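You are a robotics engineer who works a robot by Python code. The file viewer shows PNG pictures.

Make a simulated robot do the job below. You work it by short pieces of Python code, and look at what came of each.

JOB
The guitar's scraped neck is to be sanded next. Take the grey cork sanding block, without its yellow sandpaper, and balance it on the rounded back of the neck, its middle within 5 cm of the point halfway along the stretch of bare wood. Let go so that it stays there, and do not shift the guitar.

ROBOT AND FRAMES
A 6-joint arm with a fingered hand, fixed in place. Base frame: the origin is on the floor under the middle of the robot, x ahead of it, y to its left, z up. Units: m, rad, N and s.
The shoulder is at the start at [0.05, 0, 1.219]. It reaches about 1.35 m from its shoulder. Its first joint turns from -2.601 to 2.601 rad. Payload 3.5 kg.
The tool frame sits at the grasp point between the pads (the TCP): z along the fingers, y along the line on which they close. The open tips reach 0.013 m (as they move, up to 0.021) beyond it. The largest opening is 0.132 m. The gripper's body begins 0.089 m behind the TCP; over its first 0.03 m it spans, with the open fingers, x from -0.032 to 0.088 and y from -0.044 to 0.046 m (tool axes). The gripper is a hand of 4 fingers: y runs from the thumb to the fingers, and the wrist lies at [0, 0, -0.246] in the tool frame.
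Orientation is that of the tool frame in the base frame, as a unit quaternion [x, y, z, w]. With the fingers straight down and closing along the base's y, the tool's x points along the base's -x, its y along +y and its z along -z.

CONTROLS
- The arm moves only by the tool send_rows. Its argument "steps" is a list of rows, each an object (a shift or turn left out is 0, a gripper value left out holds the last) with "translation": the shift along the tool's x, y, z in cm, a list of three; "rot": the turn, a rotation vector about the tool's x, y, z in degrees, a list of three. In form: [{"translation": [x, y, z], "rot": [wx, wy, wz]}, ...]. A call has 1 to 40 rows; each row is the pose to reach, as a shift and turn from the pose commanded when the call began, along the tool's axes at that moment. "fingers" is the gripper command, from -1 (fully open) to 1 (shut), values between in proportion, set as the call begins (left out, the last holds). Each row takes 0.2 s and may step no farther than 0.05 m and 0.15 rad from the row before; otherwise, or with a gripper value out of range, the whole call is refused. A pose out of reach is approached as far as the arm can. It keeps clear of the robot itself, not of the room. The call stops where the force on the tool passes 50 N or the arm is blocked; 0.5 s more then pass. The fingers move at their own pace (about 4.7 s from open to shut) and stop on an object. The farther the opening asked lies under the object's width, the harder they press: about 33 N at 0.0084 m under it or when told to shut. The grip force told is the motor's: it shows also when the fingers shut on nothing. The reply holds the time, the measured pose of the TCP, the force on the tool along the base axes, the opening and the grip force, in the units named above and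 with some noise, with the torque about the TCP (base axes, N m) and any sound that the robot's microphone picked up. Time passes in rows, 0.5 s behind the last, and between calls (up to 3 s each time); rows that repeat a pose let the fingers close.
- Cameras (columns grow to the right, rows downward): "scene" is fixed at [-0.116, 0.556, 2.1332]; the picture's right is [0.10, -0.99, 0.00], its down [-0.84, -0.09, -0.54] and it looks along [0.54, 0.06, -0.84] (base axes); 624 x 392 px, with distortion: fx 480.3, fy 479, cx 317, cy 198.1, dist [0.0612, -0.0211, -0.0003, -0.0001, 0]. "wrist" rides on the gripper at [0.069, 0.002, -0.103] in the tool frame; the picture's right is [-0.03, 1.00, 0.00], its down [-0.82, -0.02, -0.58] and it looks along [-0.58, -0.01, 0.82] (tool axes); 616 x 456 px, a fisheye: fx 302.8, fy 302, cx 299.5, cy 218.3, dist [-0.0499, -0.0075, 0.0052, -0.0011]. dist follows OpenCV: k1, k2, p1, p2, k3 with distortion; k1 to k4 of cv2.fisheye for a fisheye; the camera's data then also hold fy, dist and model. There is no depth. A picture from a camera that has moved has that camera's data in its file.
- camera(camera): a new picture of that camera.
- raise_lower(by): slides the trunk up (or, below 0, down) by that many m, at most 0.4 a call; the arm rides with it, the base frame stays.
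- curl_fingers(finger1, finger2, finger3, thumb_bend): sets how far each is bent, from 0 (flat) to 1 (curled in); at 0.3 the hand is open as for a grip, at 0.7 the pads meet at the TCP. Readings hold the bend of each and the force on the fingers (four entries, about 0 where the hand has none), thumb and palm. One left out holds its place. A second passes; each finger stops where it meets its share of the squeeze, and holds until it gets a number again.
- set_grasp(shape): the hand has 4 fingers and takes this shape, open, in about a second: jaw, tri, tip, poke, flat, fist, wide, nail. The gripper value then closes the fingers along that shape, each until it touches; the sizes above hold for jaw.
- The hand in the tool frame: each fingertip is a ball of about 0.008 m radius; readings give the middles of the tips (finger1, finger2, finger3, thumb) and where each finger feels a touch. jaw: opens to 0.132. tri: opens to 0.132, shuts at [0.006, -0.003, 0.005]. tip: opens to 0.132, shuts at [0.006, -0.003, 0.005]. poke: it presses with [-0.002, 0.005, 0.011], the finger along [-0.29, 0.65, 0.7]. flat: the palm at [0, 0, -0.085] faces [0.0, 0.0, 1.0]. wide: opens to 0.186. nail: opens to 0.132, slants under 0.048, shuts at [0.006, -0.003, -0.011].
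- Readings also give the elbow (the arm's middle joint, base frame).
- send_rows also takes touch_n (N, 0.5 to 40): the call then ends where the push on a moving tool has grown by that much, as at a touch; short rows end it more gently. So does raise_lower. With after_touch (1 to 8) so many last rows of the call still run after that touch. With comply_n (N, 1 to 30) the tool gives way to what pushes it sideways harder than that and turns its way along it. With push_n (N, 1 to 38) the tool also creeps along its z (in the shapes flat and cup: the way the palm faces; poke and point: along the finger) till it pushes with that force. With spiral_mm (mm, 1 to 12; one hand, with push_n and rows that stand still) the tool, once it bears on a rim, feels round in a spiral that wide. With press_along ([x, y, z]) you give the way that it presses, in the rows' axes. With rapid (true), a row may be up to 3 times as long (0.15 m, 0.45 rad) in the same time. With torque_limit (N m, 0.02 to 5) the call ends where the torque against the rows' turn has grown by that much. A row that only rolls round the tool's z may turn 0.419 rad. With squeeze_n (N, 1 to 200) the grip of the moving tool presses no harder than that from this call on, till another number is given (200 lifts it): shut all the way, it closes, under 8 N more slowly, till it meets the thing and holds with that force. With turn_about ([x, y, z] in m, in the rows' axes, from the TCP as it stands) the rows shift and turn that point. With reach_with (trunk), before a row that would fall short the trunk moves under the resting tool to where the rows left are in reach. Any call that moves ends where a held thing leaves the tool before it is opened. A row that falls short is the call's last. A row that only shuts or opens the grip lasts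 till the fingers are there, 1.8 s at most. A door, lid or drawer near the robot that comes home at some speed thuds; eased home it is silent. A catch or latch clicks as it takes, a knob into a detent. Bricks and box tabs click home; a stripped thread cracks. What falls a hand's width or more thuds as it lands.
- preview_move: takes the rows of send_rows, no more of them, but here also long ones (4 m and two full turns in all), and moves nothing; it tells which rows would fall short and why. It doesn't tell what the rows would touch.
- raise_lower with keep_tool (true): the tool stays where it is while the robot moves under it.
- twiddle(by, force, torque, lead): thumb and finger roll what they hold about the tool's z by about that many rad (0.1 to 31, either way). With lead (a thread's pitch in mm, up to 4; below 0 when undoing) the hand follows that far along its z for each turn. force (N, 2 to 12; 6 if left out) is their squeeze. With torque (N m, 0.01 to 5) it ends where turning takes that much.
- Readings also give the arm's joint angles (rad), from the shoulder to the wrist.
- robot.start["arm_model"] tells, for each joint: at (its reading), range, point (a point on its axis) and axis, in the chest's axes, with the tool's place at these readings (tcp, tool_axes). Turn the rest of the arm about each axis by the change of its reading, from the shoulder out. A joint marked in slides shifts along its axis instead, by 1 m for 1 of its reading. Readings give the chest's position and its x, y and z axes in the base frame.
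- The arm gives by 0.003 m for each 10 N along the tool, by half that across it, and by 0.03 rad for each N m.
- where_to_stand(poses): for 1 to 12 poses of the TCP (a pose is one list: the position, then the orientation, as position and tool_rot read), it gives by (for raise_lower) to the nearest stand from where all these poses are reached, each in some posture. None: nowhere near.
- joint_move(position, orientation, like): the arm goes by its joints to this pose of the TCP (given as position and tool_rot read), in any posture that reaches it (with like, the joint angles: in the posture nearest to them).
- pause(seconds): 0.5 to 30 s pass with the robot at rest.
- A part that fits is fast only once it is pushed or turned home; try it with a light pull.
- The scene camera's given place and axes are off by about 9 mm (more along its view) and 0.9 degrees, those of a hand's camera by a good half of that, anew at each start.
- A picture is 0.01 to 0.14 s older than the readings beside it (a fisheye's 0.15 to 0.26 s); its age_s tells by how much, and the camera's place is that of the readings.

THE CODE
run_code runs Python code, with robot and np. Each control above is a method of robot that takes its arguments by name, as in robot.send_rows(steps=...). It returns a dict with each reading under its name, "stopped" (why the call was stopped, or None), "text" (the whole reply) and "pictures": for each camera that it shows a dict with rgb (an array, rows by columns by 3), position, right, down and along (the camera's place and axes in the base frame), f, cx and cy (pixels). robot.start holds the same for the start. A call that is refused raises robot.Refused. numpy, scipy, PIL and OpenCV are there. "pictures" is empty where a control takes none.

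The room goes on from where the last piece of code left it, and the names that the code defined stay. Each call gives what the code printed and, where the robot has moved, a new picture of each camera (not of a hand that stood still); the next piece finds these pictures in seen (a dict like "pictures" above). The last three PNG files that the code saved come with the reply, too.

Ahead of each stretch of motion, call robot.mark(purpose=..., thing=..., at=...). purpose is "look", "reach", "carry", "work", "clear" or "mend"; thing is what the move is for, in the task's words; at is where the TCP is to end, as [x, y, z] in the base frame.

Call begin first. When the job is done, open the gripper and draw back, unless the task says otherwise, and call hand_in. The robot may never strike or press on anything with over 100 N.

Request:
begin()

```text
The code runs in /workdir/runs/start0.
clock: 0.0
position: [0.9627, -0.0632, 0.9727]
tool_rot: [0.001, 1.0, -0.001, 0.0]
wrist_force: [-0.2, -0.6, -0.5]
wrist_torque: [-0.01, 0.0, 0.01]
grip_width: 0.132
grasp_force: 0.1
shape: jaw
bend: [0.3, 0.3, 0.3, 0.3]
finger forces: [0.0, 0.0, 0.1, 0.0, 0.0, 0.0]
fingertips: [[0.0174, 0.0742, 0.0053], [-0.0171, 0.0738, 0.0052], [-0.0181, -0.0739, 0.0055], [0.018, -0.0742, 0.0052]]
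joint angles: [0.07, 0.0, 0.194, 0.241, 0.0, -1.571, -1.641]
elbow: [0.863, -0.0578, 1.2198]
trunk travel left (down, up): [-0.884, 0.086]
chest position: [0.0007, -0.0008, 1.2195]
chest axes: [[1.0, 0.0, 0.0], [0.0, 1.0, 0.0], [0.0, 0.0, 1.0]]
at 0 s; pictures: scene, wrist
```

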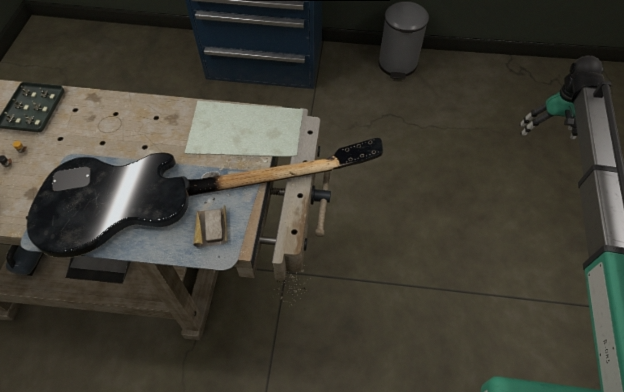

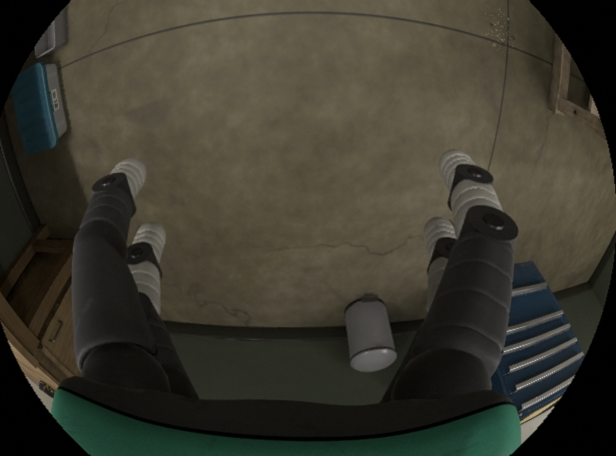

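```python
import numpy as np, cv2
from PIL import Image
s=robot.start
print(s.keys())
for k,v in s['pictures'].items():
    print(k,{kk:vv for kk,vv in v.items() if kk!='rgb'})
print(s['arm_model'])
ims=[robot.camera(camera='scene') for i in range(6)]
print(ims[0].keys())
A=np.mean([i['pictures']['scene']['rgb'].astype(float) for i in ims],0)
scene0=A.copy()
Image.fromarray(A.astype(np.uint8)).resize((1872,1176),Image.BICUBIC).save('s_full.png')
Image.fromarray(A[120:290,150:400].astype(np.uint8)).resize((1500,1020),Image.BICUBIC).save('s_crop.png')
Image.fromarray(A[195:260,180:245].astype(np.uint8)).resize((1040,1040),Image.BICUBIC).save('s_block.png')
```

```text
dict_keys(['stopped', 'text', 'clock', 'position', 'tool_rot', 'wrist_force', 'wrist_torque', 'grip_width', 'grasp_force', 'shape', 'bend', 'finger forces', 'fingertips', 'joint angles', 'elbow', 'trunk travel left (down, up)', 'chest position', 'chest axes', 'pictures', 'arm_model'])
scene {'position': array([-0.116 ,  0.556 ,  2.1332]), 'right': array([ 0.1046, -0.9945,  0.    ]), 'down': array([-0.8376, -0.0881, -0.5392]), 'along': array([ 0.5362,  0.0564, -0.8422]), 'f': 480.3, 'cx': 317.0, 'cy': 198.1, 'fy': 479.0, 'dist': array([ 0.0612, -0.0211, -0.0003, -0.0001,  0.    ]), 'model': 'radial', 'age_s': 0.11}
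wrist {'position': array([ 0.8941, -0.0624,  1.0744]), 'right': array([0.0263, 0.9997, 0.001 ]), 'down': array([ 0.8151, -0.0219,  0.5789]), 'along': array([ 0.5787, -0.0145, -0.8155]), 'f': 302.8, 'cx': 299.5, 'cy': 218.3, 'fy': 302.0, 'dist': array([-0.0499, -0.0075,  0.0052, -0.0011]), 'model': 'fisheye', 'age_s': 0.168}
{'at': [0.06946, 0.00017, 0.19443, 0.24086, 0.0, -1.5708, -1.64026], 'range': [[-2.56563, 2.56563], [0.0, 0.0], [0.0, 0.31416], [0.0, 0.31416], [-2.86234, 2.86234], [-2.00713, 2.00713], [-3.00197, 3.00197]], 'point': [[0.05, 0.0, -0.11], [0.05, 0.0, 0.0], [0.6032, -0.0385, 0.0], [0.8633, -0.0566, 0.0], [0.8633, -0.0566, 0.0], [0.9631, -0.0635, 0.0], [0.9631, -0.0635, -0.065]], 'axis': [[0.0, 0.0, -1.0], [0.0, 0.0, 0.0], [0.9976, -0.0694, 0.0], [0.9976, -0.0694, 0.0], [0.9976, -0.0694, 0.0], [-0.0694, -0.9976, 0.0], [-0.0001, 0.0, -1.0]], 'slides': [False, False, True, True, False, False, False], 'tcp': [0.9631, -0.0635, -0.2463], 'tool_axes': [[-1.0, 0.0, 0.0001], [0.0, 1.0, 0.0], [-0.0001, 0.0, -1.0]]}
dict_keys(['stopped', 'text', 'taken', 'pictures'])
at 0 s; pictures: s_full.png, s_crop.png, s_block.png
```

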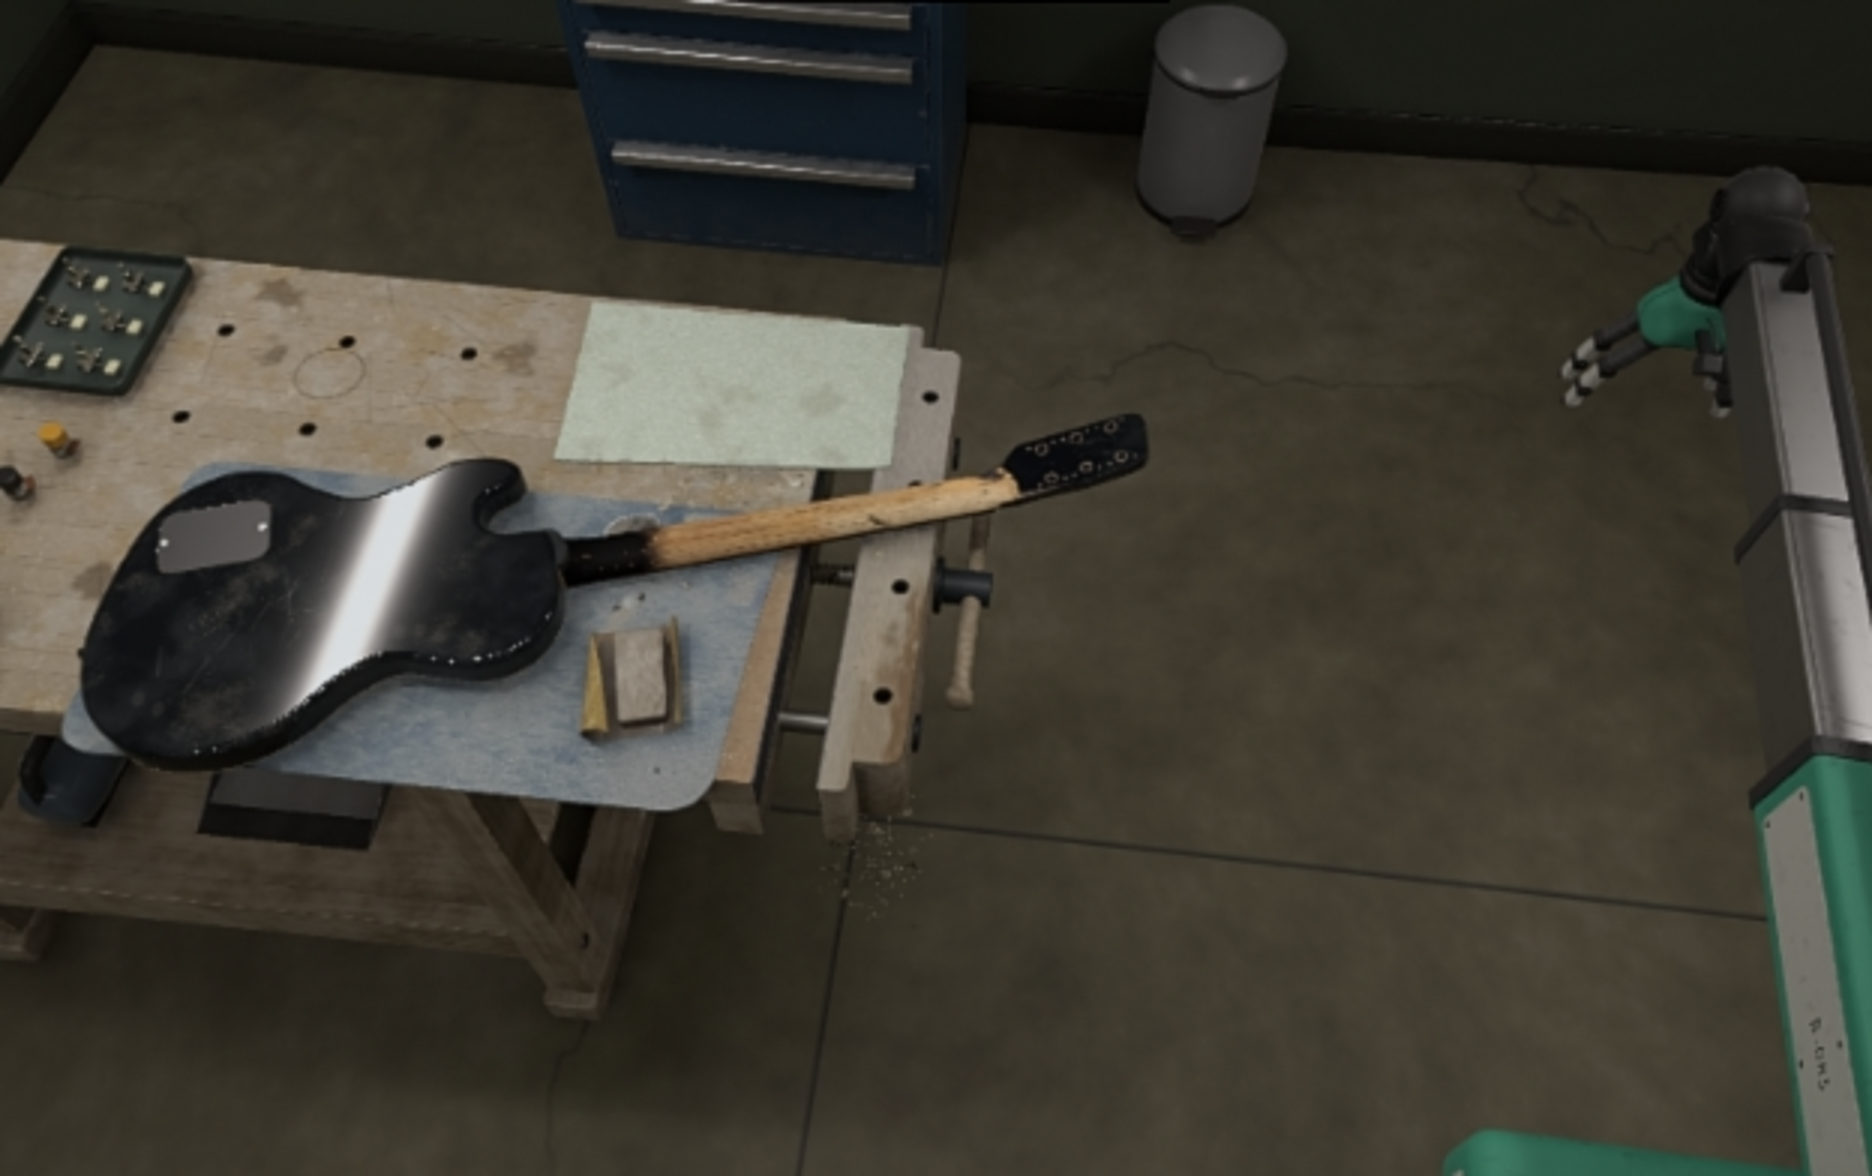

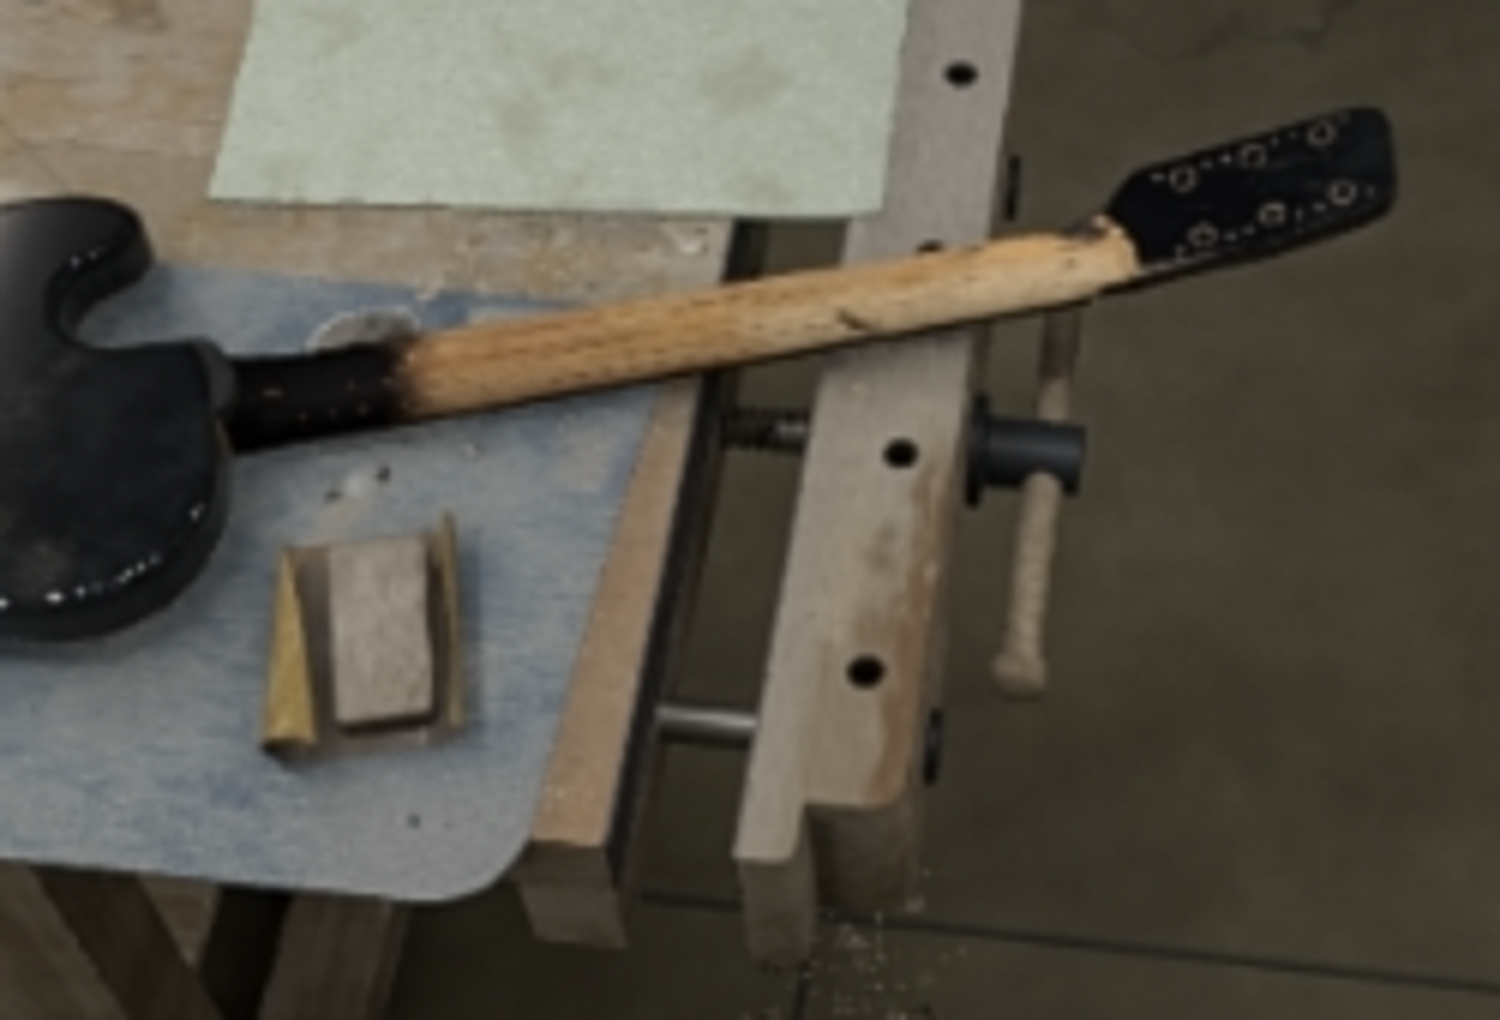

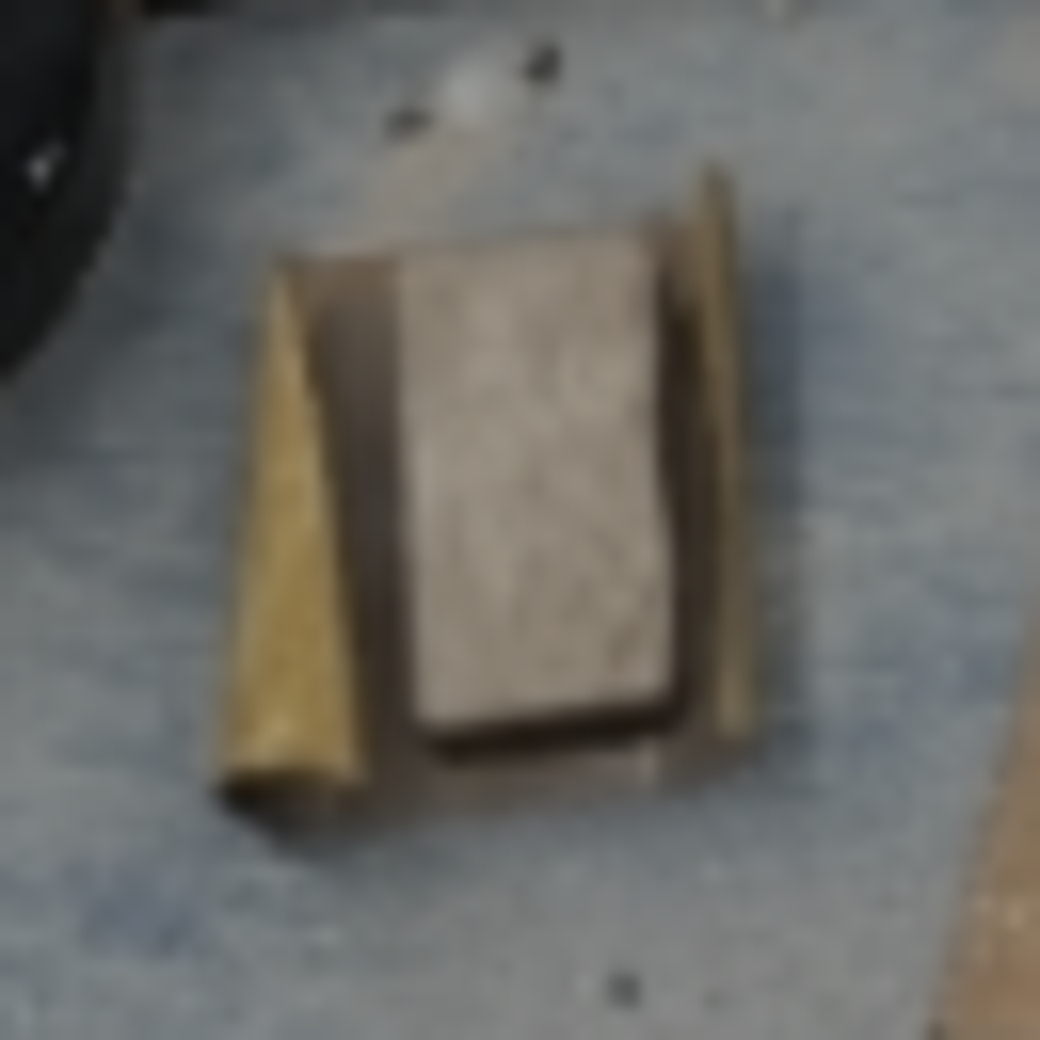

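```python
from scipy.spatial.transform import Rotation as R
def cam_R(c):
    M=np.array([c['right'],c['down'],c['along']]).T
    u,_,vt=np.linalg.svd(M); return u@vt
def Kmat(c): return np.array([[c['f'],0,c['cx']],[0,c['fy'],c['cy']],[0,0,1.]])
def ray(c,uv):
    uv=np.array(uv,float).reshape(-1,1,2)
    if c['model']=='fisheye':
        n=cv2.fisheye.undistortPoints(uv,Kmat(c),np.array(c['dist'],float))
    else:
        n=cv2.undistortPoints(uv,Kmat(c),np.array(c['dist'],float))
    n=n.reshape(-1,2); d=np.c_[n,np.ones(len(n))]@cam_R(c).T
    return d/np.linalg.norm(d,axis=1,keepdims=True)
def onz(c,uv,z):
    d=ray(c,uv); p=np.array(c['position']); return p+d*((z-p[2])/d[:,2:3])
def proj(c,P):
    P=np.array(P,float).reshape(-1,3); Q=(P-np.array(c['position']))@cam_R(c)
    if c['model']=='fisheye':
        r=np.hypot(Q[:,0],Q[:,1]); th=np.arctan2(r,Q[:,2]); k=c['dist']
        td=th*(1+k[0]*th**2+k[1]*th**4+k[2]*th**6+k[3]*th**8)
        return np.c_[c['f']*td*Q[:,0]/r+c['cx'],c['fy']*td*Q[:,1]/r+c['cy']]
    return cv2.projectPoints(Q,np.zeros(3),np.zeros(3),Kmat(c),np.array(c['dist'],float))[0].reshape(-1,2)
def tri(obs):
    A=np.zeros((3,3));b=np.zeros(3)
    for c,uv in obs:
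        d=ray(c,uv)[0];M=np.eye(3)-np.outer(d,d);A+=M;b+=M@np.array(c['position'])
    P=np.linalg.solve(A,b)
    return P,[np.round(proj(c,P)[0]-uv,1) for c,uv in obs]
np.set_printoptions(precision=4,suppress=True)
SC=s['pictures']['scene']; W0=s['pictures']['wrist']
def fromcrop(p,x0,y0,k): return (np.array(p,float)+0.5)/k-0.5+np.array([x0,y0])
blk=fromcrop([[400,255],[650,232],[672,695],[420,725]],180,195,16)
neck=fromcrop([[405,378],[1130,255]],150,120,6)
for z in [0.75,0.8,0.85,0.9,0.95]:
    B=onz(SC,blk,z);N=onz(SC,neck,z+0.03)
    print(z,B.mean(0),np.linalg.norm(B-np.roll(B,1,0),axis=1),N,np.linalg.norm(N[0]-N[1]), 'guitar len',np.linalg.norm(np.diff(onz(SC,[[27,218],[382,146]],z),axis=0)))
print('foot',onz(SC,fromcrop([[550,1015],[598,1018]],0,0,3),0))
print('fingertips',proj(SC,np.array(s['position'])+R.from_quat(s['tool_rot']).apply(s['fingertips']))*3+1)
print('dust',onz(SC,fromcrop([[880,865]],0,0,3),0), onz(W0,[[500,27]],0))
Image.fromarray(W0['rgb']).resize((1848,1368),Image.BICUBIC).save('w0.png')
```

```text
0.75 [0.6275 0.9788 0.75  ] [0.1125 0.0518 0.1112 0.0503] [[0.7725 0.9917 0.78  ]
 [0.903  0.5893 0.78  ]] 0.4230427189854389 guitar len 1.2252804275287146
0.8 [0.6007 0.9635 0.8   ] [0.1084 0.0499 0.1072 0.0485] [[0.7397 0.9756 0.83  ]
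 [0.8654 0.5881 0.83  ]] 0.4074115218606443 guitar len 1.1809889140986713
0.85 [0.5738 0.9482 0.85  ] [0.1044 0.0481 0.1031 0.0467] [[0.7069 0.9595 0.88  ]
 [0.8277 0.5868 0.88  ]] 0.39178032473584995 guitar len 1.136697400668628
0.9 [0.5469 0.9329 0.9   ] [0.1003 0.0462 0.0991 0.0448] [[0.674  0.9434 0.93  ]
 [0.7901 0.5856 0.93  ]] 0.3761491276110553 guitar len 1.0924058872385851
0.95 [0.52   0.9176 0.95  ] [0.0962 0.0443 0.0951 0.043 ] [[0.6412 0.9273 0.98  ]
 [0.7524 0.5844 0.98  ]] 0.36051793048626085 guitar len 1.0481143738085419
foot [[0.4499 1.2095 0.    ]
 [0.4524 1.1387 0.    ]]
fingertips [[1578.0318  392.1418]
 [1574.5122  367.2197]
 [1721.1662  376.8104]
 [1727.6928  403.0658]]
dust [[0.7302 0.7584 0.    ]] [[0.7351 0.7472 0.    ]]
at 0 s; pictures: w0.png
```

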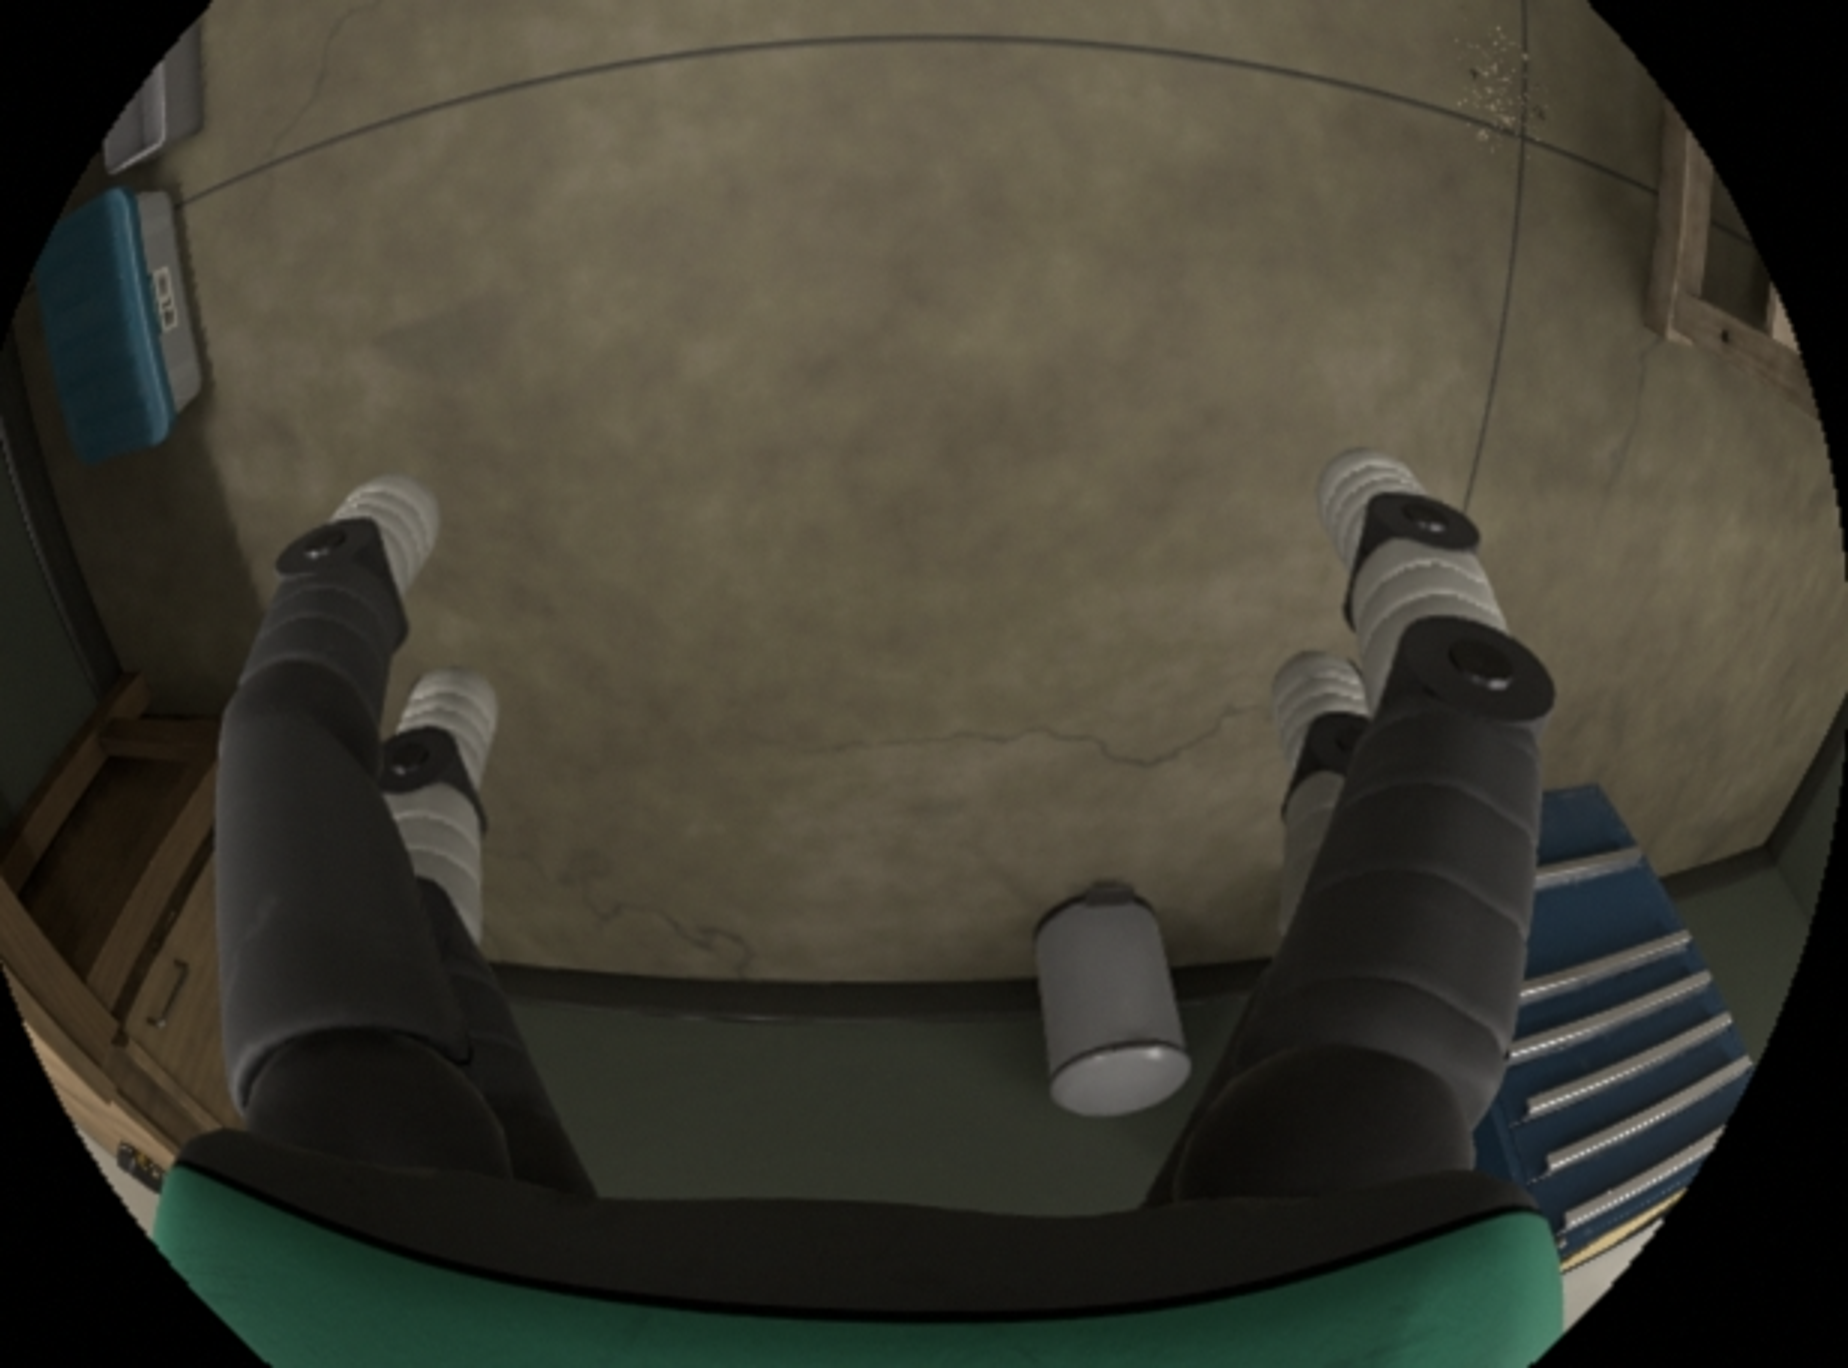

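```python
print('sled far end',onz(W0,fromcrop([[1650,330],[1690,343]],0,0,3),0))
for z in [0.8,0.85,0.9,0.95]:
    print(z,onz(SC,fromcrop([[715,780],[752,783],[920,327],[0,240],[0,708]],0,0,3),z).round(3).tolist())
B=onz(SC,blk,0.9); d=(B[0]+B[1]-B[2]-B[3]); print('block ang',np.degrees(np.arctan2(d[1],d[0])))
N=onz(SC,neck,0.93); d=N[1]-N[0]; print('neck ang',np.degrees(np.arctan2(d[1],d[0])))
R0=R.from_quat([0,1,0,0])
def Ryaw(deg): return R.from_euler('z',deg,degrees=True)*R0
cmd={'p':np.array([0.9631,-0.0635,0.9729]),'R':R0}
def rows_from(poses):
    out=[]
    for p,Rr in poses:
        out.append({'translation':(cmd['R'].inv().apply(np.array(p)-cmd['p'])*100).tolist(),'rot':(cmd['R'].inv()*Rr).as_rotvec(degrees=True).tolist()})
    return out
print(robot.preview_move(steps=rows_from([([0.95,0.2,1.04],Ryaw(40)),([0.82,0.52,1.05],Ryaw(100)),([0.72,0.76,1.05],Ryaw(108)),([0.56,0.94,1.05],Ryaw(108)),([0.56,0.94,0.86],Ryaw(108))]))['text'])
```

```text
sled far end [[1.0463 1.1392 0.    ]
 [1.0452 1.2654 0.    ]]
0.8 [[0.486, 0.861, 0.8], [0.487, 0.823, 0.8], [1.124, 0.726, 0.8], [1.14, 1.902, 0.8], [0.494, 1.601, 0.8]]
0.85 [[0.464, 0.849, 0.85], [0.464, 0.813, 0.85], [1.078, 0.72, 0.85], [1.093, 1.851, 0.85], [0.471, 1.561, 0.85]]
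0.9 [[0.441, 0.838, 0.9], [0.442, 0.803, 0.9], [1.031, 0.714, 0.9], [1.046, 1.801, 0.9], [0.448, 1.522, 0.9]]
0.95 [[0.418, 0.826, 0.95], [0.419, 0.793, 0.95], [0.985, 0.707, 0.95], [0.998, 1.75, 0.95], [0.425, 1.483, 0.95]]
block ang 14.896630714906937
neck ang -72.02933155456972
would fall short: row 1, 2, 3, 4, 5 (row 1: the arm can't take that pose from this posture; short by 0.267 m and 0.681 rad; no clear posture reaches the last pose from here; with reach_with the robot looks for a place from which the rows are in reach)
fingertips at the last pose, as now bent (base frame): [[0.495, 0.9, 0.855], [0.484, 0.934, 0.855], [0.625, 0.98, 0.855], [0.636, 0.946, 0.855]]
at 0 s; pictures: scene, wrist
```

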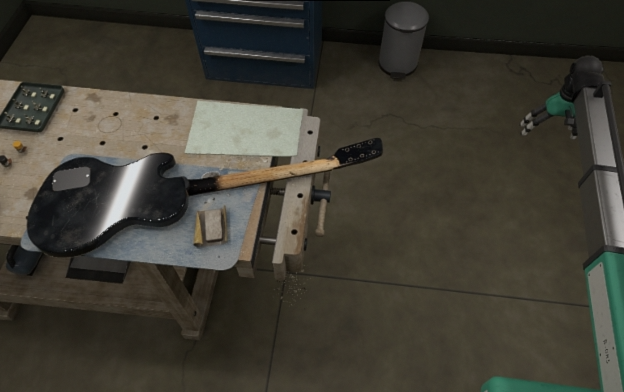

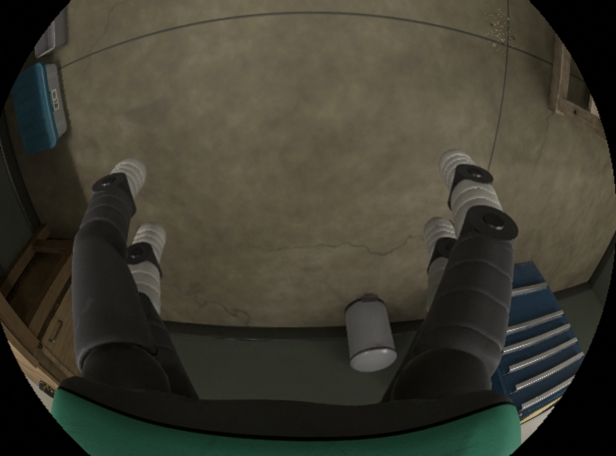

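```python
p0=cmd['p']
for dz in [0.01,0.02,0.03,0.04,0.05,0.06,0.08,-0.02,-0.04,-0.06,-0.1]:
    print(dz,robot.preview_move(steps=rows_from([(p0+[0,0,dz],Ryaw(0))]))['text'].split('\n')[0])
z=p0[2]
print(robot.preview_move(steps=rows_from([([0.95,0.2,z],Ryaw(40)),([0.82,0.52,z],Ryaw(100)),([0.72,0.76,z],Ryaw(108)),([0.56,0.94,z],Ryaw(108))]))['text'])
for P in [[0.55,0.935,1.05],[0.55,0.935,0.92],[0.73,0.765,0.98]]:
    print(robot.where_to_stand(poses=[P+Ryaw(106).as_quat().tolist()])['text'])
```

```text
0.01 would fall short: row 1 (row 1: the arm can't take that pose from this posture; short by 0.01 m and 0.0 rad; no clear posture reaches the last pose from here; with reach_with the robot looks for a place from which the rows are in reach)
0.02 would fall short: row 1 (row 1: the arm can't take that pose from this posture; short by 0.02 m and 0.0 rad; no clear posture reaches the last pose from here; with reach_with the robot looks for a place from which the rows are in reach)
0.03 would fall short: row 1 (row 1: the arm can't take that pose from this posture; short by 0.03 m and 0.0 rad; no clear posture reaches the last pose from here; with reach_with the robot looks for a place from which the rows are in reach)
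0.04 would fall short: row 1 (row 1: the arm can't take that pose from this posture; short by 0.041 m and 0.0 rad; no clear posture reaches the last pose from here; with reach_with the robot looks for a place from which the rows are in reach)
0.05 would fall short: row 1 (row 1: the arm can't take that pose from this posture; short by 0.051 m and 0.0 rad; the last pose is in reach with the trunk moved by 0.05 m; with reach_with the robot looks for a place from which the rows are in reach)
0.06 would fall short: row 1 (row 1: the arm can't take that pose from this posture; short by 0.06 m and 0.0 rad; no clear posture reaches the last pose from here; with reach_with the robot looks for a place from which the rows are in reach)
0.08 would fall short: row 1 (row 1: the arm can't take that pose from this posture; short by 0.081 m and 0.0 rad; no clear posture reaches the last pose from here; with reach_with the robot looks for a place from which the rows are in reach)
-0.02 would fall short: row 1 (row 1: the arm can't take that pose from this posture; short by 0.02 m and 0.0 rad; no clear posture reaches the last pose from here; with reach_with the robot looks for a place from which the rows are in reach)
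-0.04 would fall short: row 1 (row 1: the arm can't take that pose from this posture; short by 0.039 m and 0.0 rad; no clear posture reaches the last pose from here; with reach_with the robot looks for a place from which the rows are in reach)
-0.06 would fall short: row 1 (row 1: the arm can't take that pose from this posture; short by 0.06 m and 0.0 rad; no clear posture reaches the last pose from here; with reach_with the robot looks for a place from which the rows are in reach)
-0.1 would fall short: row 1 (row 1: the arm can't take that pose from this posture; short by 0.099 m and 0.0 rad; the last pose is in reach with the trunk moved by -0.1 m; with reach_with the robot looks for a place from which the rows are in reach)
would fall short: row 3 (row 3: the arm can't take that pose from this posture; short by 0.14 m and 0.07 rad; another posture of the arm reaches the last pose; with reach_with the robot looks for a place from which the rows are in reach)
fingertips at the last pose, as now bent (base frame): [[0.495, 0.9, 0.968], [0.484, 0.934, 0.968], [0.625, 0.98, 0.968], [0.636, 0.946, 0.968]]
by: None
by: None
by: None
at 0 s; pictures: scene, wrist
```

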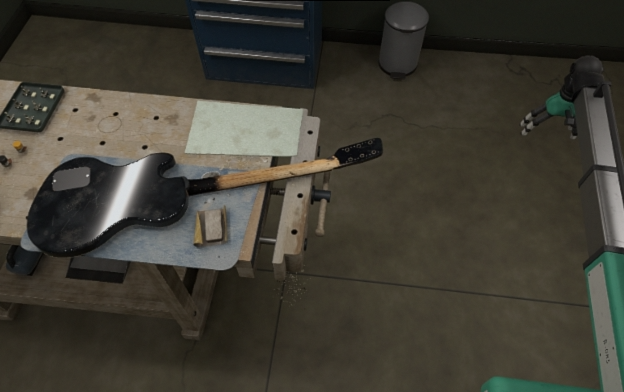

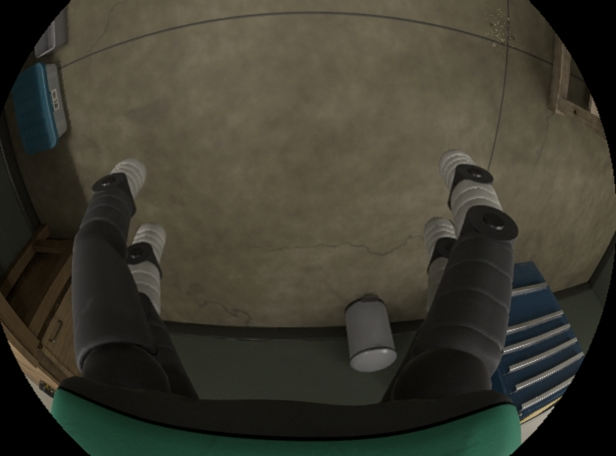

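```python
robot.mark(purpose='reach',thing='grey cork sanding block',at=[0.55,0.935,1.053])
r=robot.raise_lower(by=0.08); print(r['text'])
cmd['p']=cmd['p']+[0,0,0.08]
def path(p1,R1,n,via=None):
    p0=cmd['p'].copy();Ra=cmd['R'];rv=(R1*Ra.inv()).as_rotvec();out=[]
    for i in range(1,n+1):
        t=i/n; u=t*t*(3-2*t) if n>2 else t
        p=p0+(np.array(p1)-p0)*u if via is None else (1-u)**2*p0+2*u*(1-u)*np.array(via)+u*u*np.array(p1)
        out.append((p,R.from_rotvec(rv*u)*Ra))
    return out
Z=cmd['p'][2]
P1=path([0.80,0.56,Z],Ryaw(106),24)
print(robot.preview_move(steps=rows_from(P1))['text'])
```

```text
clock: 1.4
position: [0.9621, -0.0647, 1.0532]
tool_rot: [0.001, 1.0, -0.001, 0.0]
wrist_force: [0.6, -0.6, -0.3]
wrist_torque: [-0.02, 0.0, 0.03]
grip_width: 0.132
grasp_force: 0.1
shape: jaw
bend: [0.3, 0.3, 0.3, 0.3]
finger forces: [0.0, 0.1, 0.0, 0.0, 0.1, 0.0]
fingertips: [[0.0174, 0.0742, 0.0053], [-0.0171, 0.0738, 0.0052], [-0.0181, -0.0739, 0.0055], [0.018, -0.0742, 0.0052]]
joint angles: [0.07, 0.0, 0.194, 0.241, 0.0, -1.571, -1.641]
elbow: [0.8645, -0.0556, 1.2988]
trunk travel left (down, up): [-0.964, 0.006]
chest position: [0.0, -0.001, 1.2999]
chest axes: [[1.0, 0.0, -0.0001], [0.0, 1.0, 0.0], [0.0001, 0.0, 1.0]]
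every row is in reach
fingertips at the last pose, as now bent (base frame): [[0.734, 0.522, 1.048], [0.724, 0.557, 1.048], [0.866, 0.598, 1.048], [0.876, 0.563, 1.048]]
at 1 s; pictures: scene, wrist
```

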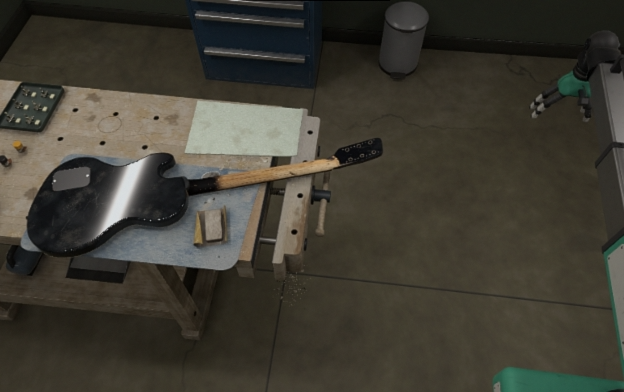

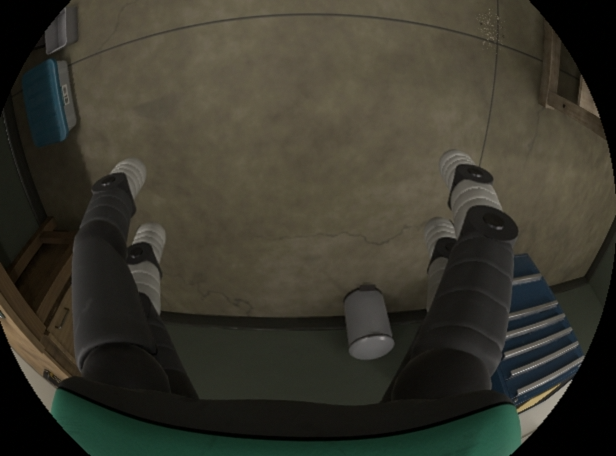

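```python
def go(p1,R1,n,via=None,**kw):
    P=path(p1,R1,n,via)
    r=robot.send_rows(steps=rows_from(P),**kw)
    if r['stopped'] is None:
        cmd['p']=np.array(p1,float);cmd['R']=R1
    else:
        print('STOPPED',r['stopped'])
    print(r['text']); return r
views={}
def snap(name,cam='wrist',n=6):
    L=[robot.camera(camera=cam)['pictures'][cam] for i in range(n)]
    c=dict(L[-1]); c['rgb']=np.mean([l['rgb'].astype(float) for l in L],0)
    for k in ['position','right','down','along']: c[k]=np.mean([l[k] for l in L],0)
    c['sd']=np.std([l['position'] for l in L],0)
    c['cmd']=(cmd['p'].copy(),cmd['R'])
    views[name]=c; return c
def save(c,fn,box=None,k=3,gain=1.0):
    A=np.clip(c['rgb']*gain,0,255).astype(np.uint8)
    if box: A=A[box[1]:box[3],box[0]:box[2]]
    Image.fromarray(A).resize((A.shape[1]*k,A.shape[0]*k),Image.BICUBIC).save(fn)
for z in [0.95,1.0,1.05]: print(onz(SC,[[381,140],[382,153]],z))
robot.mark(purpose='reach',thing='grey cork sanding block',at=[0.86,0.34,Z])
r=go([0.86,0.34,Z],Ryaw(100),18)
c=snap('a'); print(c['position'],c['sd']); save(c,'a.png')
```

```text
[[0.8762 0.4567 0.95  ]
 [0.8244 0.4518 0.95  ]]
[[0.8343 0.4609 1.    ]
 [0.7846 0.4562 1.    ]]
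[[0.7923 0.4651 1.05  ]
 [0.7449 0.4606 1.05  ]]
clock: 5.4
position: [0.8608, 0.3396, 1.052]
tool_rot: [0.766, -0.643, -0.003, -0.001]
wrist_force: [0.2, 0.3, 0.0]
wrist_torque: [0.03, 0.0, 0.03]
grip_width: 0.132
grasp_force: 0.0
shape: jaw
bend: [0.3, 0.3, 0.3, 0.3]
finger forces: [0.0, 0.0, 0.0, 0.1, 0.1, 0.0]
fingertips: [[0.0174, 0.0742, 0.0053], [-0.0171, 0.0738, 0.0052], [-0.0181, -0.0739, 0.0055], [0.018, -0.0742, 0.0052]]
joint angles: [-0.396, 0.0, 0.18, 0.22, 0.003, -1.573, -2.918]
elbow: [0.7671, 0.3022, 1.2993]
joints allow a turn about the tool's z of: [5.934, 0.0]
trunk travel left (down, up): [-0.964, 0.006]
chest position: [-0.0002, -0.0011, 1.2998]
chest axes: [[1.0, 0.0001, 0.0], [-0.0001, 1.0, 0.0001], [0.0, -0.0001, 1.0]]
[0.8713 0.2712 1.1554] [0. 0. 0.]
at 5 s; pictures: scene, wrist, a.png
```

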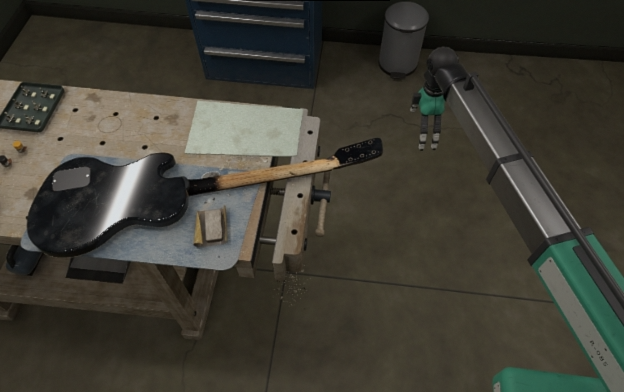

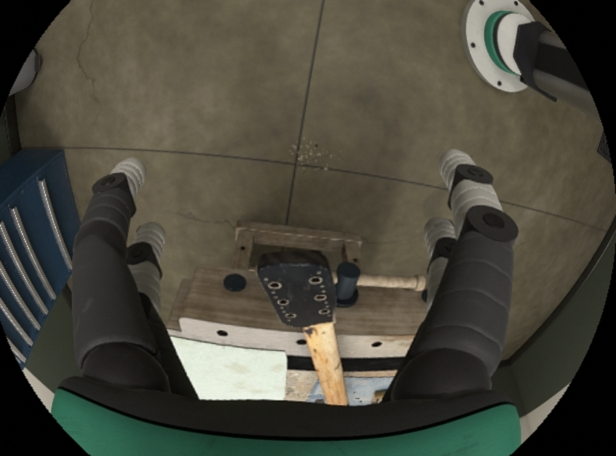

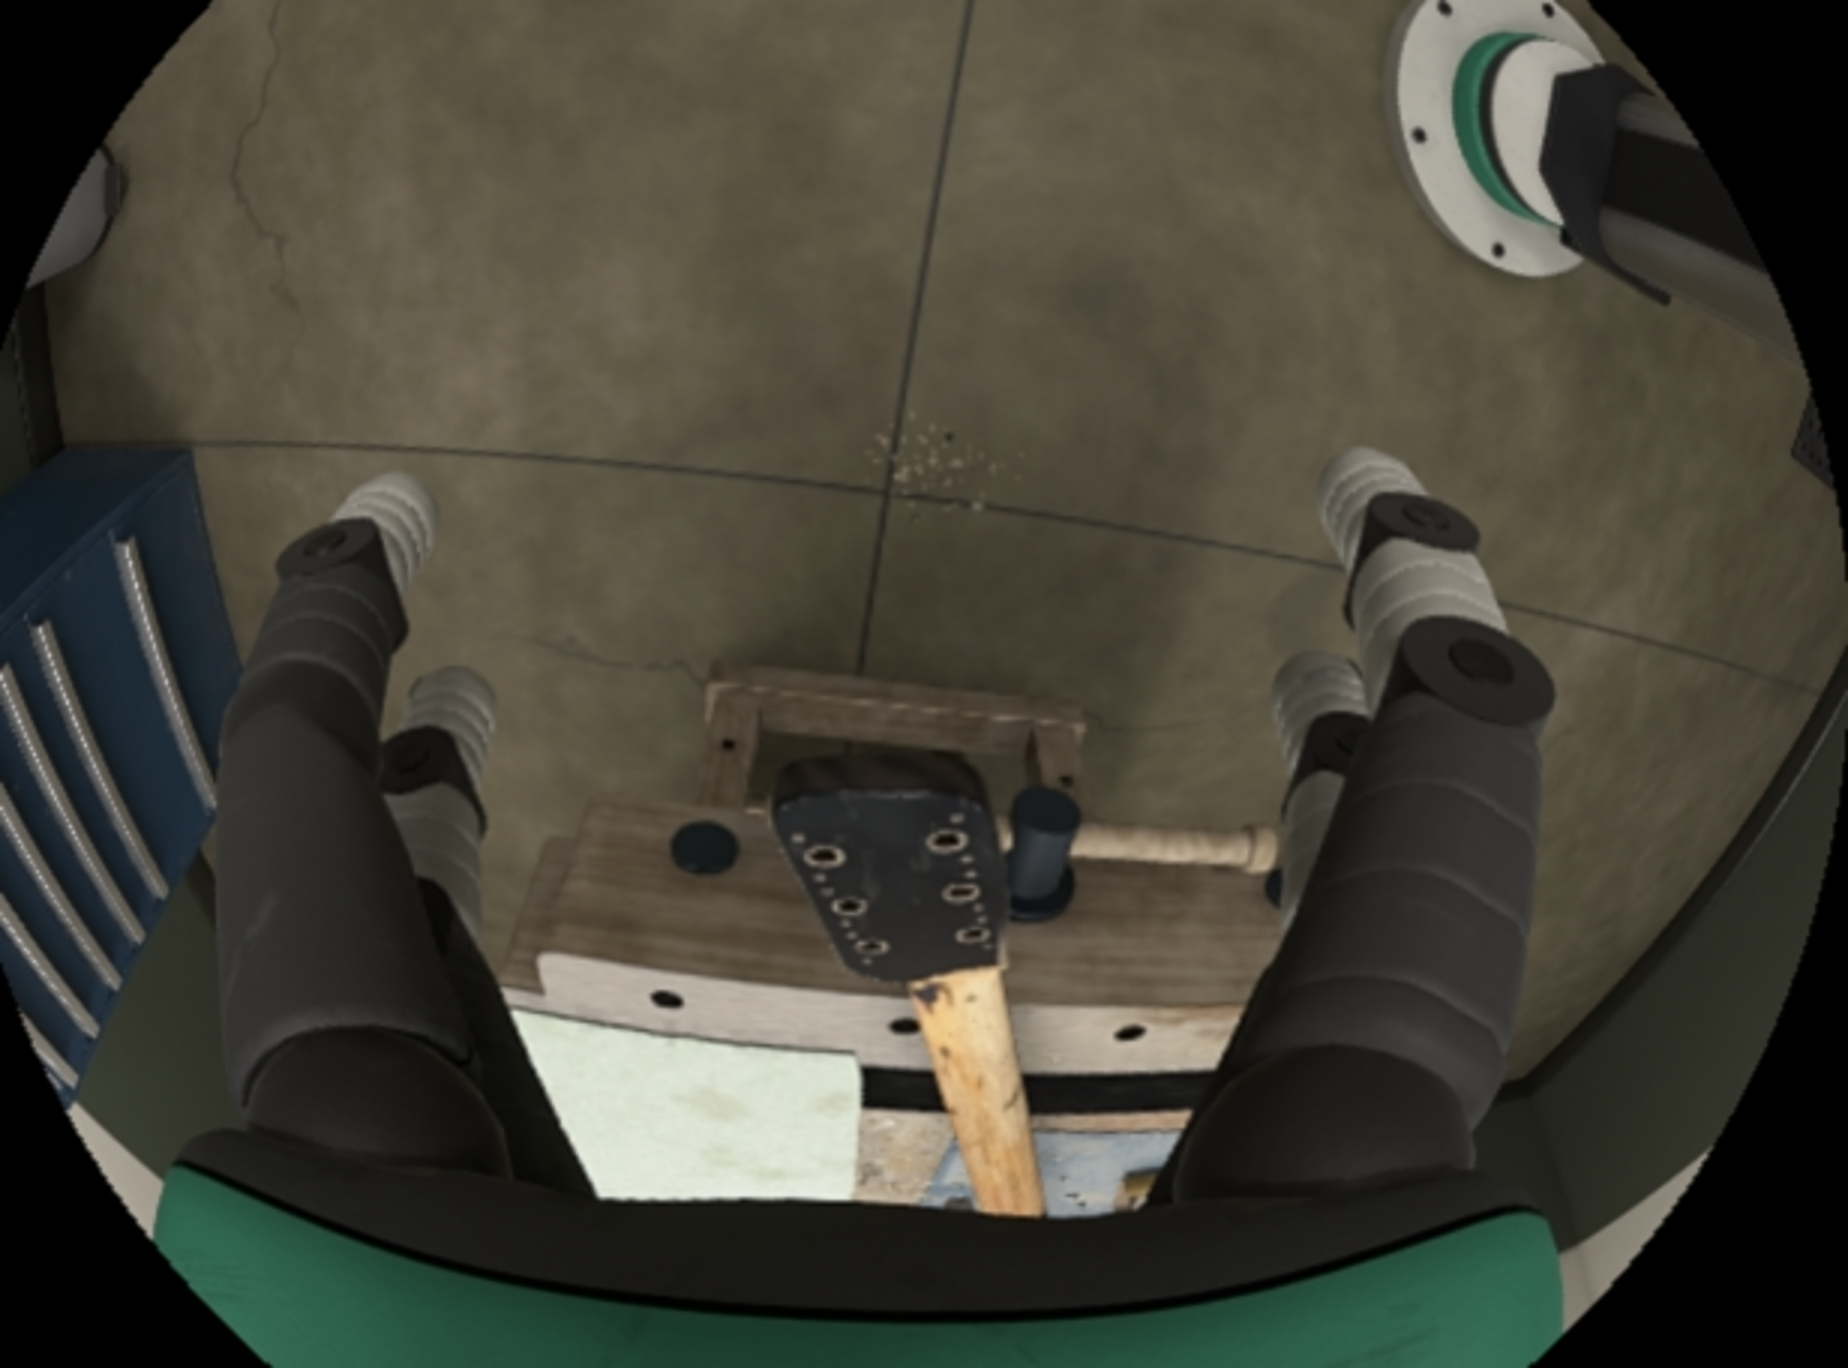

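```python
a=views['a']
f3=lambda p: fromcrop(p,0,0,3)
sc6=lambda p: fromcrop(p,150,120,6)
pairs={'h1':([824,855],[1322,133]),'h2':([849,905],[1252,155]),'h3':([872,945],[1183,178]),'h4':([945,840],[1342,192]),'h5':([960,891],[1272,213]),'h6':([972,934],[1203,236]),'dog1':([667,998],[960,73]),'dog3':([1130,1032],[900,453])}
for k,(w,sc) in pairs.items(): print(k,*tri([(a,f3(w)),(SC,sc6(sc))]))
```

```text
h1 [0.8615 0.4922 0.9566] [array([ 1. , -0.9]), array([-0.2, -0.4])]
h2 [0.8498 0.5275 0.9483] [array([ 0.9, -0.8]), array([-0.2, -0.4])]
h3 [0.8373 0.5624 0.94  ] [array([ 0.8, -0.7]), array([-0.2, -0.4])]
h4 [0.8239 0.4801 0.9557] [array([ 0.9, -0.9]), array([-0.2, -0.3])]
h5 [0.812  0.5148 0.948 ] [array([ 0.5, -0.5]), array([-0.1, -0.2])]
h6 [0.7997 0.5494 0.9403] [array([ 0.7, -0.6]), array([-0.2, -0.3])]
dog1 [0.9322 0.6915 0.898 ] [array([ 0.6, -0.4]), array([-0.1, -0.4])]
dog3 [0.6752 0.6928 0.8987] [array([-0.1,  0.1]), array([0., 0.])]
at 5 s; pictures: none, as the robot has not moved
```

```python
robot.mark(purpose='reach',thing='grey cork sanding block',at=[0.732,0.755,Z])
r=go([0.732,0.755,Z],Ryaw(108),15)
c=snap('b'); print(c['position'],c['sd']); save(c,'b.png')
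```

```text
clock: 8.9
position: [0.7326, 0.7556, 1.053]
tool_rot: [0.809, -0.588, 0.001, 0.0]
wrist_force: [0.0, -0.2, 0.2]
wrist_torque: [0.03, 0.0, 0.0]
grip_width: 0.132
grasp_force: 0.1
shape: jaw
bend: [0.3, 0.3, 0.3, 0.3]
finger forces: [0.0, 0.1, 0.0, 0.1, 0.0, 0.1]
fingertips: [[0.0174, 0.0742, 0.0053], [-0.0171, 0.0738, 0.0052], [-0.0181, -0.0739, 0.0055], [0.018, -0.0742, 0.0052]]
joint angles: [-0.836, 0.0, 0.251, 0.286, -0.002, -1.569, -2.618]
elbow: [0.6628, 0.68, 1.2991]
joints allow a turn about the tool's z of: [5.585, -0.349]
trunk travel left (down, up): [-0.964, 0.006]
chest position: [-0.0002, -0.001, 1.2998]
chest axes: [[1.0, 0.0001, 0.0], [-0.0001, 1.0, 0.0], [0.0, 0.0, 1.0]]
[0.7523 0.6875 1.1554] [0. 0. 0.]
at 9 s; pictures: scene, wrist, b.png
```

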